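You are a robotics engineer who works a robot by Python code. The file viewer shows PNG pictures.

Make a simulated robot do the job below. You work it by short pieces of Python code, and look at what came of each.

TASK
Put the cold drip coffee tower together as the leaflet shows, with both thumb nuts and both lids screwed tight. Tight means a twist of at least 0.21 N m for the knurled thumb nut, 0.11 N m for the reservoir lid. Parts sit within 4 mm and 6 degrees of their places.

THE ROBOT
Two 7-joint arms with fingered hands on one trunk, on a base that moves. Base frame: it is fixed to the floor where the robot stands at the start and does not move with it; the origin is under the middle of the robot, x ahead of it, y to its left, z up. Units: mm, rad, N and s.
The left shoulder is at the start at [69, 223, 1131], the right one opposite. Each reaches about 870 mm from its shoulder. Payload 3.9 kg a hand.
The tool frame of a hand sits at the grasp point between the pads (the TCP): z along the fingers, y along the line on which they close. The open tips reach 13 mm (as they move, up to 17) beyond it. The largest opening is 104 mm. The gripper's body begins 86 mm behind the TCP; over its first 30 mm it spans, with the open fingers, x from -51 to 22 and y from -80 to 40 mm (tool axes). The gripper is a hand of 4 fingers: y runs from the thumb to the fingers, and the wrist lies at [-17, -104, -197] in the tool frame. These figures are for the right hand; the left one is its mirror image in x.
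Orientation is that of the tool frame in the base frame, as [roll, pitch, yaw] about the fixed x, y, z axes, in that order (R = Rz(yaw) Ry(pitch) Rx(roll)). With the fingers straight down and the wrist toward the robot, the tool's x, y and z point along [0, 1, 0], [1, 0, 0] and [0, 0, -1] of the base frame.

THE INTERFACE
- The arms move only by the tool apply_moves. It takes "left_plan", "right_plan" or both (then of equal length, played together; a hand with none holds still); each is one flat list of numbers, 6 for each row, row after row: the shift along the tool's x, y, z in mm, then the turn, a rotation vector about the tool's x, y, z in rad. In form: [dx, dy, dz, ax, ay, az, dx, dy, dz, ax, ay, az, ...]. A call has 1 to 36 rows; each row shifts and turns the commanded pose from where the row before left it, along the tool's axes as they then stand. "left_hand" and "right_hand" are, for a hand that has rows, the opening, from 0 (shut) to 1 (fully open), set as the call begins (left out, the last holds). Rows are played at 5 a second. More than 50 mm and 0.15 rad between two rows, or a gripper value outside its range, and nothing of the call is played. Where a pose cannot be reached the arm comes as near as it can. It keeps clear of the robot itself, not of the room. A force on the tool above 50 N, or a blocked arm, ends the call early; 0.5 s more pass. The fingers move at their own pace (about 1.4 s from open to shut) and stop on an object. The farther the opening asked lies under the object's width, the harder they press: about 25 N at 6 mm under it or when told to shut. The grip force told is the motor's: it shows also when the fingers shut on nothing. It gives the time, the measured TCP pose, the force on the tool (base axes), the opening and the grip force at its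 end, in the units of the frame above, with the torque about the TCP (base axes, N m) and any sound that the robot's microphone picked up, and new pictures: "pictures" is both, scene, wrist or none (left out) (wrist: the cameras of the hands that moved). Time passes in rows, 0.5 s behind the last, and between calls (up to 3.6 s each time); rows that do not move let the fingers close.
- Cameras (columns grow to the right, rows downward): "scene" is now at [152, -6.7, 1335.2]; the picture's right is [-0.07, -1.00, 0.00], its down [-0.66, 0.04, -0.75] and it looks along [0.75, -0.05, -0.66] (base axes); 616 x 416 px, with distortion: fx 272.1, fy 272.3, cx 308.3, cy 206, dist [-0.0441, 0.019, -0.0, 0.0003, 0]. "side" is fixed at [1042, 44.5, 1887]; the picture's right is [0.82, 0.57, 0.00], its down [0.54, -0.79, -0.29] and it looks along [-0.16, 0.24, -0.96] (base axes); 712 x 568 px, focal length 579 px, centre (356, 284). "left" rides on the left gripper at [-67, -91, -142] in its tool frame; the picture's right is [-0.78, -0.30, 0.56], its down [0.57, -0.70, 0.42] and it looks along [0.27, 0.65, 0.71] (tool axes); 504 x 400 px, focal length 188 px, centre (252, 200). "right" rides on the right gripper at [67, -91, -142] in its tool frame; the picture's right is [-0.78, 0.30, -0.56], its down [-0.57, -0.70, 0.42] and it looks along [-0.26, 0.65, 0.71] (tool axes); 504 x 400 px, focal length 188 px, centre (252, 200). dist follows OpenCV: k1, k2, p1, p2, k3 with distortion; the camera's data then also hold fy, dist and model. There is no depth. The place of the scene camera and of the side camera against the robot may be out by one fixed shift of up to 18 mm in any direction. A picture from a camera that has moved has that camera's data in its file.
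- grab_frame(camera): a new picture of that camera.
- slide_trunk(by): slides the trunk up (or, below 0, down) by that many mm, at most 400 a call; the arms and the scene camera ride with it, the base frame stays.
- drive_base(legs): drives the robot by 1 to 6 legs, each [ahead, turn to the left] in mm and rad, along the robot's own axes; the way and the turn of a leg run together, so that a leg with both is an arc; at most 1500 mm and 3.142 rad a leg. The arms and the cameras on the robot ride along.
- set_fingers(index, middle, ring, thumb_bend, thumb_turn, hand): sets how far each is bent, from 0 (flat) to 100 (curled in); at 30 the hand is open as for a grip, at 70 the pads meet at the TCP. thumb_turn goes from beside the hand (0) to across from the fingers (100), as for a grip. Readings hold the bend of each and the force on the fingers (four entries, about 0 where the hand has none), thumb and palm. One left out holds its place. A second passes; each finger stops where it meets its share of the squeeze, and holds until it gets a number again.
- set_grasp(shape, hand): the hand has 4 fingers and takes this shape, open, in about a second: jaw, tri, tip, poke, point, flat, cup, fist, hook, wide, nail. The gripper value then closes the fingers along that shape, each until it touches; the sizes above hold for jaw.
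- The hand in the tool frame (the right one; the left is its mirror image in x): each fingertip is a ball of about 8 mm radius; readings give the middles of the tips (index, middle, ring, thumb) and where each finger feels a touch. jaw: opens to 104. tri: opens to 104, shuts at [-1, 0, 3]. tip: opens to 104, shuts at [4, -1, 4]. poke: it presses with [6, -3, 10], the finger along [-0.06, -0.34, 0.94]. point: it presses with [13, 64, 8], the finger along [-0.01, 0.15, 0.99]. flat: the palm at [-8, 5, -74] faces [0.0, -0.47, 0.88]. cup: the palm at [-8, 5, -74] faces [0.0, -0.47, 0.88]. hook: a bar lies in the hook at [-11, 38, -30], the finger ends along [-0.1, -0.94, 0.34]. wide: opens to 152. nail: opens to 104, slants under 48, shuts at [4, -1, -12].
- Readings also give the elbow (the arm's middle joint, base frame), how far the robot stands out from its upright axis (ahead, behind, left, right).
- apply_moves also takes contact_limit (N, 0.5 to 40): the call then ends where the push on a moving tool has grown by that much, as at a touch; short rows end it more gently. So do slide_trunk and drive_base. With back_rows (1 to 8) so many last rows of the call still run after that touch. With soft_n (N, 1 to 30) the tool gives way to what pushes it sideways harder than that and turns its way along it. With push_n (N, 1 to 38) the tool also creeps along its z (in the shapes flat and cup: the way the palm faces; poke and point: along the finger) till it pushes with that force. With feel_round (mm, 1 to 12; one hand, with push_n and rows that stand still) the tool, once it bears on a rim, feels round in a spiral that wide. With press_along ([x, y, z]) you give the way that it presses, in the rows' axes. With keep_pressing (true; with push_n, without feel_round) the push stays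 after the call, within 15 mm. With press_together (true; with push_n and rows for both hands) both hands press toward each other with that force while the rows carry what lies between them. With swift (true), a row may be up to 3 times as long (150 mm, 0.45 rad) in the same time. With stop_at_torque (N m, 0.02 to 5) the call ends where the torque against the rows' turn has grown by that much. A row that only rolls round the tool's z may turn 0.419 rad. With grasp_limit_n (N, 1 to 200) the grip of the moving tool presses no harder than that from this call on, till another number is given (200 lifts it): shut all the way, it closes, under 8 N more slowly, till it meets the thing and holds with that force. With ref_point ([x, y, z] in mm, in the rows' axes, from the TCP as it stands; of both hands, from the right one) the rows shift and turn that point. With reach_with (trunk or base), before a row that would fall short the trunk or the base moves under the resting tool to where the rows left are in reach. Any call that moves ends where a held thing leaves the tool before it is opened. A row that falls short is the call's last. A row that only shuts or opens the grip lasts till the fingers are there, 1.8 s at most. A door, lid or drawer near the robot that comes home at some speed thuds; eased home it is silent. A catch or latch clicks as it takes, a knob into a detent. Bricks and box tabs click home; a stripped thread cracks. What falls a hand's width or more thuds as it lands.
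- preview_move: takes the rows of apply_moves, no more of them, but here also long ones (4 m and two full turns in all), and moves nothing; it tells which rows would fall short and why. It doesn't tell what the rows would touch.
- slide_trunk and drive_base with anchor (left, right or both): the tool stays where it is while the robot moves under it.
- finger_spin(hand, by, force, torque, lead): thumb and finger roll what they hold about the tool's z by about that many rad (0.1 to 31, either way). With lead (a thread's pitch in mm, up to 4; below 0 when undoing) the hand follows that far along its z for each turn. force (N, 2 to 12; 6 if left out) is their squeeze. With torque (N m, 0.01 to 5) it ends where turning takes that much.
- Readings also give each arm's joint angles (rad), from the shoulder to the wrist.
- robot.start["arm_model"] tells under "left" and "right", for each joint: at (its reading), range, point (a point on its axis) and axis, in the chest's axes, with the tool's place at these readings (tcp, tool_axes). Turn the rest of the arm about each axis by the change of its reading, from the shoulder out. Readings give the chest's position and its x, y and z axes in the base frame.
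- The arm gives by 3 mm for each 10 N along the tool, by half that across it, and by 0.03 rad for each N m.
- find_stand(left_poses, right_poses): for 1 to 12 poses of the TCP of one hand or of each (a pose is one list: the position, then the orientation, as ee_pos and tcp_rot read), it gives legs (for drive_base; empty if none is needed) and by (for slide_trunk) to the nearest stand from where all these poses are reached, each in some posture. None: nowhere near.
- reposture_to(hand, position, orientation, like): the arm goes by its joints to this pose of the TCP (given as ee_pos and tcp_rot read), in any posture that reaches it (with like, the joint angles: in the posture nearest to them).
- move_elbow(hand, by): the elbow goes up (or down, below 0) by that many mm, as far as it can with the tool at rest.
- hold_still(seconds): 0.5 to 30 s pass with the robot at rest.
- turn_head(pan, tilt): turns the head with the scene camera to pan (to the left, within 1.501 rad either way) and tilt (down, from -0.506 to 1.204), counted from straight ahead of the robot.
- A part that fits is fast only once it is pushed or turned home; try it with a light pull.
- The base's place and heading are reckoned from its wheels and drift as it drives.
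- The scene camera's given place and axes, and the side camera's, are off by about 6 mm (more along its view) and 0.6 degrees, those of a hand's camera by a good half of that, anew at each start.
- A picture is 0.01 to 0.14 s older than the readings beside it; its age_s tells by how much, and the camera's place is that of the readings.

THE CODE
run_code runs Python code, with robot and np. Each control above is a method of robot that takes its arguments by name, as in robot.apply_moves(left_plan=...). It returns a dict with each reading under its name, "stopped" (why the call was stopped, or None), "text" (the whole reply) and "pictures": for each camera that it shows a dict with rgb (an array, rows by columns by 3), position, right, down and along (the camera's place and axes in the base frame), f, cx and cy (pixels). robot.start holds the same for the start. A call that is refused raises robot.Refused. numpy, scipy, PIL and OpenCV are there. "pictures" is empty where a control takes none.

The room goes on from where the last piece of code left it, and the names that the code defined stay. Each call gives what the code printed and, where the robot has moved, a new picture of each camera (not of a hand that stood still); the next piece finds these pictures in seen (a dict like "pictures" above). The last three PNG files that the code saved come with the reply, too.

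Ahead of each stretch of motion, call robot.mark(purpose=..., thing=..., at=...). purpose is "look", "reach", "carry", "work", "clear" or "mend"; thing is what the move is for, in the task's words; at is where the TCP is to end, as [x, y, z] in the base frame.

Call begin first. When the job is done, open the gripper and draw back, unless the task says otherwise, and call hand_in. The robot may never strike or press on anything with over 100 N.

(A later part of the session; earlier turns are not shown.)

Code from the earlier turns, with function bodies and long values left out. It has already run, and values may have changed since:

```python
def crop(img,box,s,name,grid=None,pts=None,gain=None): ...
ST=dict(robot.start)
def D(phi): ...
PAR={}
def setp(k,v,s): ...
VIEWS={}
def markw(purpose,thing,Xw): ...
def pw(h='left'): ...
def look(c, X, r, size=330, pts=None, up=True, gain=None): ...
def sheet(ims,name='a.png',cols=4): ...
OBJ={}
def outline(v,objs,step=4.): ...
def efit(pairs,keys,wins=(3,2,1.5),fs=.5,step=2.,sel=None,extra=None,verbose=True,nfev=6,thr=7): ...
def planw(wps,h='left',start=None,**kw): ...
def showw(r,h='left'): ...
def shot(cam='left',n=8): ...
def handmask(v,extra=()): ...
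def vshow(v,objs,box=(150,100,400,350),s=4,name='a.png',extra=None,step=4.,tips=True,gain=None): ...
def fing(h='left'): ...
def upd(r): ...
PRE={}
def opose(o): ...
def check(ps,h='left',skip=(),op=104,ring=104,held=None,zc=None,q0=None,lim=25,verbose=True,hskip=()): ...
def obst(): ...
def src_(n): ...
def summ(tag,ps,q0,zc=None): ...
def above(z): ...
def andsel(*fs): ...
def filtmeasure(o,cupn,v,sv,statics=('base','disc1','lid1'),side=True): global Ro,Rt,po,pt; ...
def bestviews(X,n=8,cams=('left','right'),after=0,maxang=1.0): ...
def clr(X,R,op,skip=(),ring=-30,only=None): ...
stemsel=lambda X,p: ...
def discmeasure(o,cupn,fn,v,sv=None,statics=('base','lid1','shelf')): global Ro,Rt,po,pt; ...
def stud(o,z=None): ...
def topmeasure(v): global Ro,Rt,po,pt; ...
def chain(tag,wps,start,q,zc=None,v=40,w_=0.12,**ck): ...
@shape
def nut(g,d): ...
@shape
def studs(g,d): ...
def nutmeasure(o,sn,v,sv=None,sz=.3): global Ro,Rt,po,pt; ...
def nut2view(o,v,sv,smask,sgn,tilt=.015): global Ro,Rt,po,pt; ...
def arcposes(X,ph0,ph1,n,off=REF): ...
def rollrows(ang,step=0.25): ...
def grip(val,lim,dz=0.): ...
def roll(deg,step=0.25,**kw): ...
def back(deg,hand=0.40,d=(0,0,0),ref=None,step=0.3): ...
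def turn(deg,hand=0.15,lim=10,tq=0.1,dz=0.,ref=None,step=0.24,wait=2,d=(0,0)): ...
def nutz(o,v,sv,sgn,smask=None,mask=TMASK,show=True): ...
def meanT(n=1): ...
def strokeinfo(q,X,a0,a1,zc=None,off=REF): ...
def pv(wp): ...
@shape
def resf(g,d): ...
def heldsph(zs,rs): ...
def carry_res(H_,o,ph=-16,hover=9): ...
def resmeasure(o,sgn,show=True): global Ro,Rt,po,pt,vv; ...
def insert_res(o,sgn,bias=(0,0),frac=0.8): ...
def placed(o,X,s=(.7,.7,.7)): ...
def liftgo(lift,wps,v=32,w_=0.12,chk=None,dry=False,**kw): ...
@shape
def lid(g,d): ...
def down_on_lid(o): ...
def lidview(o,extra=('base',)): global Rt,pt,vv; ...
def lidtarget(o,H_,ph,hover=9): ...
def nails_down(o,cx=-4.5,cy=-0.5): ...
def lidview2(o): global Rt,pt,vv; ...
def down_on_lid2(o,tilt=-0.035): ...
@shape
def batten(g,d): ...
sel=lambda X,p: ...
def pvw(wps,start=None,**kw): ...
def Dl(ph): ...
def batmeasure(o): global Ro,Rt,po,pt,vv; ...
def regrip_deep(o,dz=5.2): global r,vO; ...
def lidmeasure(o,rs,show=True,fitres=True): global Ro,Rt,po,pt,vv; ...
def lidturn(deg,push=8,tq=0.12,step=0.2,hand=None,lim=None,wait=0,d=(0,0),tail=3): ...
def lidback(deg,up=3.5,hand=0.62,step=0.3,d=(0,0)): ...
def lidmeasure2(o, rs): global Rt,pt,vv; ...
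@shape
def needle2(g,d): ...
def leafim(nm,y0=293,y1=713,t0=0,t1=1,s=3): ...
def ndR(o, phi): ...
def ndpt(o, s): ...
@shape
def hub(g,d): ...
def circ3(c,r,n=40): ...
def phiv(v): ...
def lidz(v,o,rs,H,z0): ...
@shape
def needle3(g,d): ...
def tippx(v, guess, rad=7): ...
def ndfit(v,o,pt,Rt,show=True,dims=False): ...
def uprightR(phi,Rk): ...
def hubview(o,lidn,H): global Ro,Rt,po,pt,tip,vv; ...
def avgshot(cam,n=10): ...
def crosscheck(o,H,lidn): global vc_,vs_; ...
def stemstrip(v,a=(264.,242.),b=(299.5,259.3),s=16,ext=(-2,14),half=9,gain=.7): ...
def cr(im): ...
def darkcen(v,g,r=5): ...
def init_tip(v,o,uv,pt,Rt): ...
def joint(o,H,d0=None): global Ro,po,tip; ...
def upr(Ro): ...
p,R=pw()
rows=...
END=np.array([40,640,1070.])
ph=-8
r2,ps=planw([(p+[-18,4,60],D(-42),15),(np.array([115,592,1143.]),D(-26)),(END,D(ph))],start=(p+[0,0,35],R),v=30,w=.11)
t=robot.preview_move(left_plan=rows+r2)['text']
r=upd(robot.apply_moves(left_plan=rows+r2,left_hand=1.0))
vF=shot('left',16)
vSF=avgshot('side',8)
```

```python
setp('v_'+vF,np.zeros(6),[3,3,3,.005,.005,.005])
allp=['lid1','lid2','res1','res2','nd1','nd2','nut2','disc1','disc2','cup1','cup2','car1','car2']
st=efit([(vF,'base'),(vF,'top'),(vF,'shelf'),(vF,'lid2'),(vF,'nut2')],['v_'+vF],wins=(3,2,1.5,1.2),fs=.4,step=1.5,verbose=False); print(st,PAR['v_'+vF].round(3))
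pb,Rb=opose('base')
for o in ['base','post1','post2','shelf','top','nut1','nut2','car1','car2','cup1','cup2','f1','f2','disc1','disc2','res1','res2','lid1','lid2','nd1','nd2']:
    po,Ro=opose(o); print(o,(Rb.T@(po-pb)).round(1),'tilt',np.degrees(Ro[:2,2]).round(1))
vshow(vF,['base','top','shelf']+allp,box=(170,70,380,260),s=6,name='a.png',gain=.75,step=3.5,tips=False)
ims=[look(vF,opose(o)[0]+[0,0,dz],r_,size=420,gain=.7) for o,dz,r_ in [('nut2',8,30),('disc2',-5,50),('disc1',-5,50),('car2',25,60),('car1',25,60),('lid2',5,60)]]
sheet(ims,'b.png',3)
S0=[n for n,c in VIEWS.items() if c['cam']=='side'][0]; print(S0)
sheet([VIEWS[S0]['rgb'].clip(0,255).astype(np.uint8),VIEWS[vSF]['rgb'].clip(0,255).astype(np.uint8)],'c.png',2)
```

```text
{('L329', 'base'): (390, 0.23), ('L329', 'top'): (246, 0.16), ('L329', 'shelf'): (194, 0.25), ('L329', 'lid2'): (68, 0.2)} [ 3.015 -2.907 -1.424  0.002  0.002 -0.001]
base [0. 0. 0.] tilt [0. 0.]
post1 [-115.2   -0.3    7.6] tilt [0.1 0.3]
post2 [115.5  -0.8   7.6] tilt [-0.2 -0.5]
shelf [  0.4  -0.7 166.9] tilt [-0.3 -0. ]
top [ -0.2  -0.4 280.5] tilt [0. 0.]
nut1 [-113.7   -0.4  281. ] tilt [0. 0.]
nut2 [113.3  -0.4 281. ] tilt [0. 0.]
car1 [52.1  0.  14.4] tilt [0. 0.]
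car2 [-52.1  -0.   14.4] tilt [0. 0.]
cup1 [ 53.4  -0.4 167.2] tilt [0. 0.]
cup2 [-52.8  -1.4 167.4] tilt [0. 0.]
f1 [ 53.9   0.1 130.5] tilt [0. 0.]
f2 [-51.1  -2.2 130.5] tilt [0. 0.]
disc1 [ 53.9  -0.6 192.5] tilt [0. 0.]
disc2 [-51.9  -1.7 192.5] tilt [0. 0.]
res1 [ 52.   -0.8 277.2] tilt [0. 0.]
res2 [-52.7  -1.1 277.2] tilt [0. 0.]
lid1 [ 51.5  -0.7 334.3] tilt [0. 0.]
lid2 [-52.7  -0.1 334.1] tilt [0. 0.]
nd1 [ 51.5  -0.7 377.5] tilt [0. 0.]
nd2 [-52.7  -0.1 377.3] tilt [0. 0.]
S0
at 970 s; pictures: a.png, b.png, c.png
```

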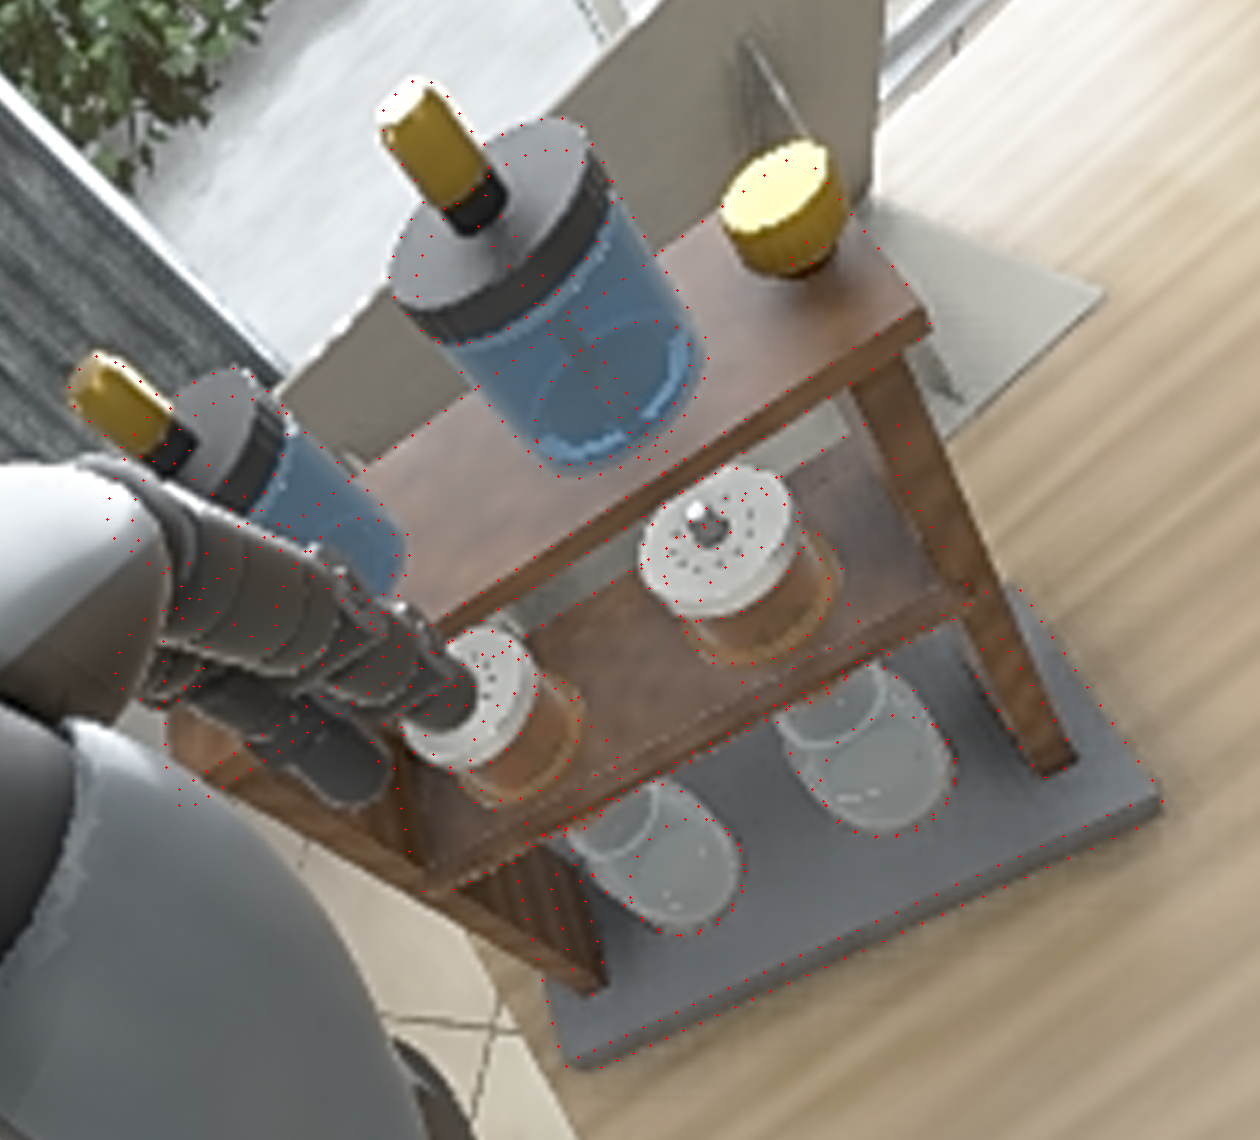

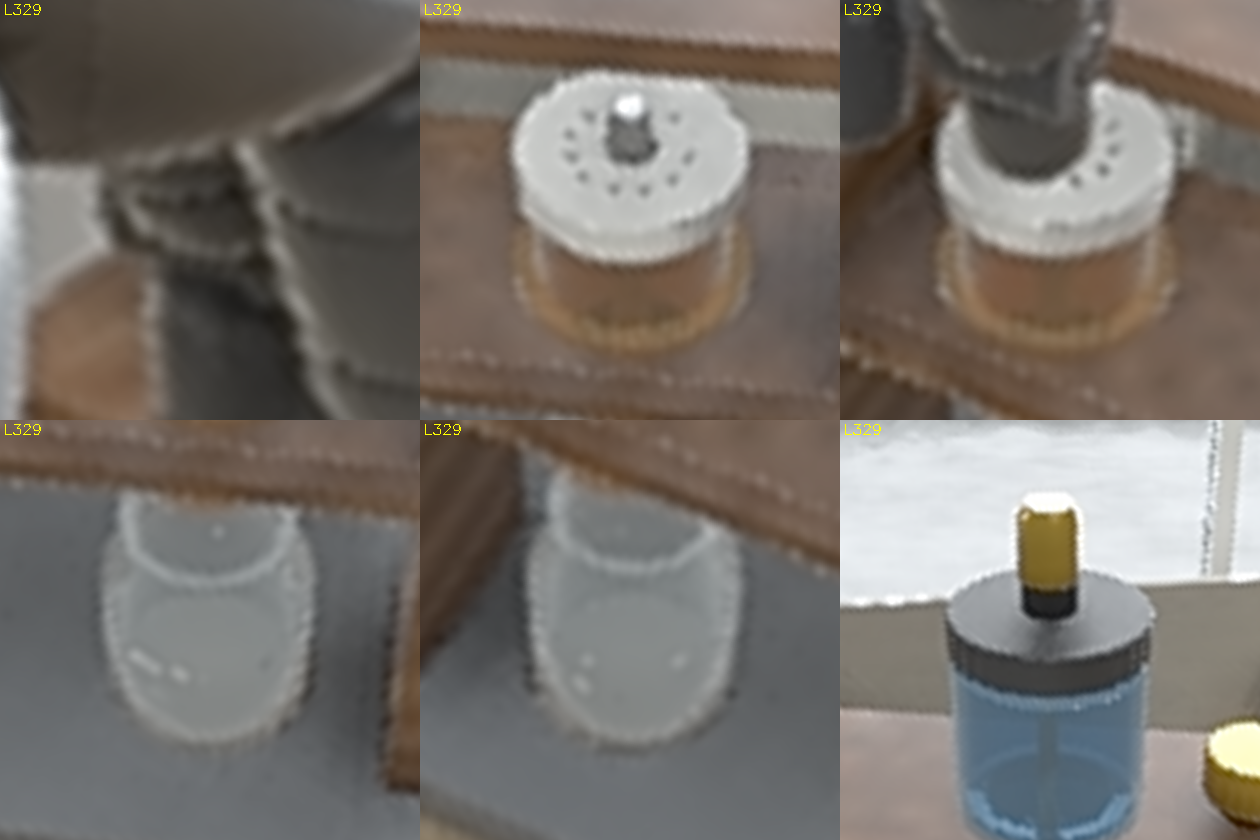

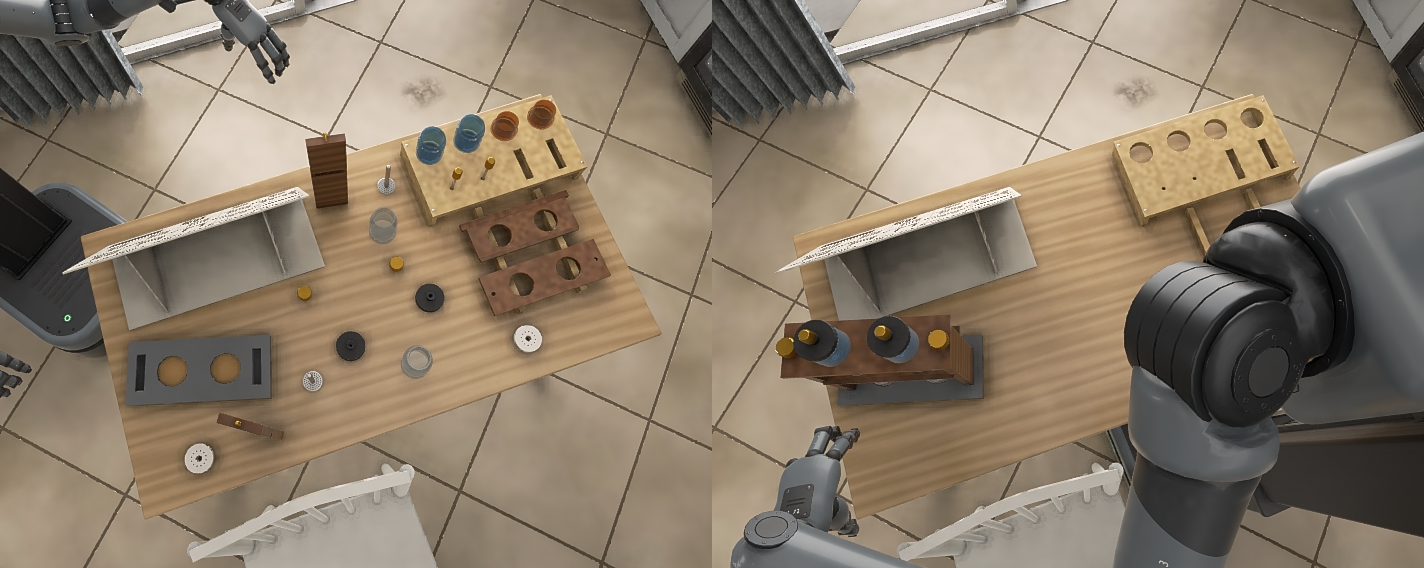

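```python
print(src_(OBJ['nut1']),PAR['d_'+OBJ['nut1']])
ims=[look(v,opose(o)[0]+[0,0,8],28,size=450,gain=.6,pts=outline(v,[o],1.5)) for v,o in [(vF,'nut1'),('L328','nut1'),('L307','nut2')]]
sheet(ims,'a.png',3)
```

```text
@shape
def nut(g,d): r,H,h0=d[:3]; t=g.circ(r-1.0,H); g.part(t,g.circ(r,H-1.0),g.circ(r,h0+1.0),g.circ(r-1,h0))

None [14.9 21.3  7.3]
at 970 s; pictures: a.png
```

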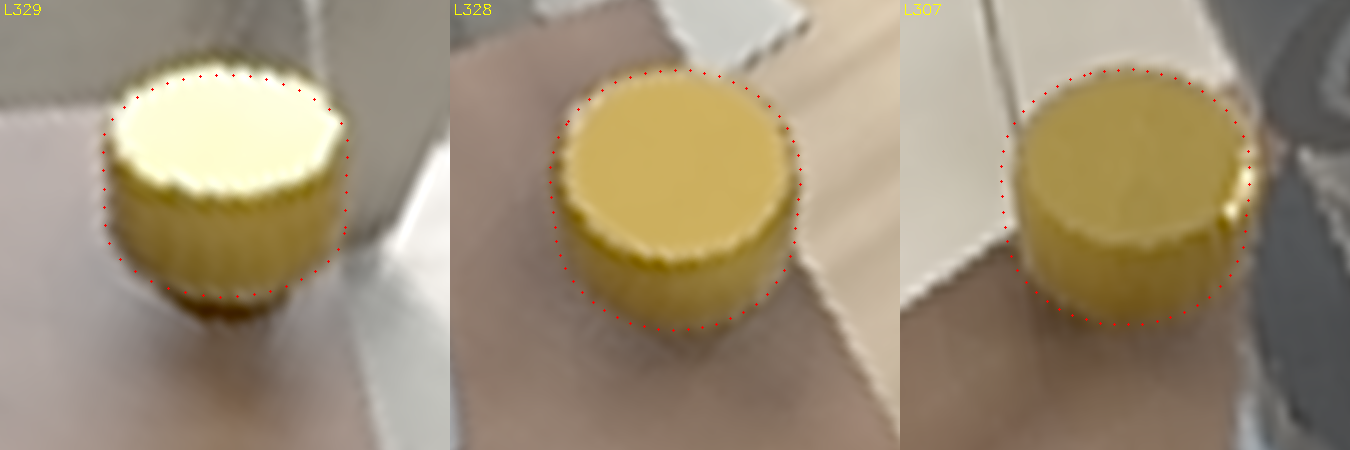

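Request:
hand_in()

```text
Handed in.
```

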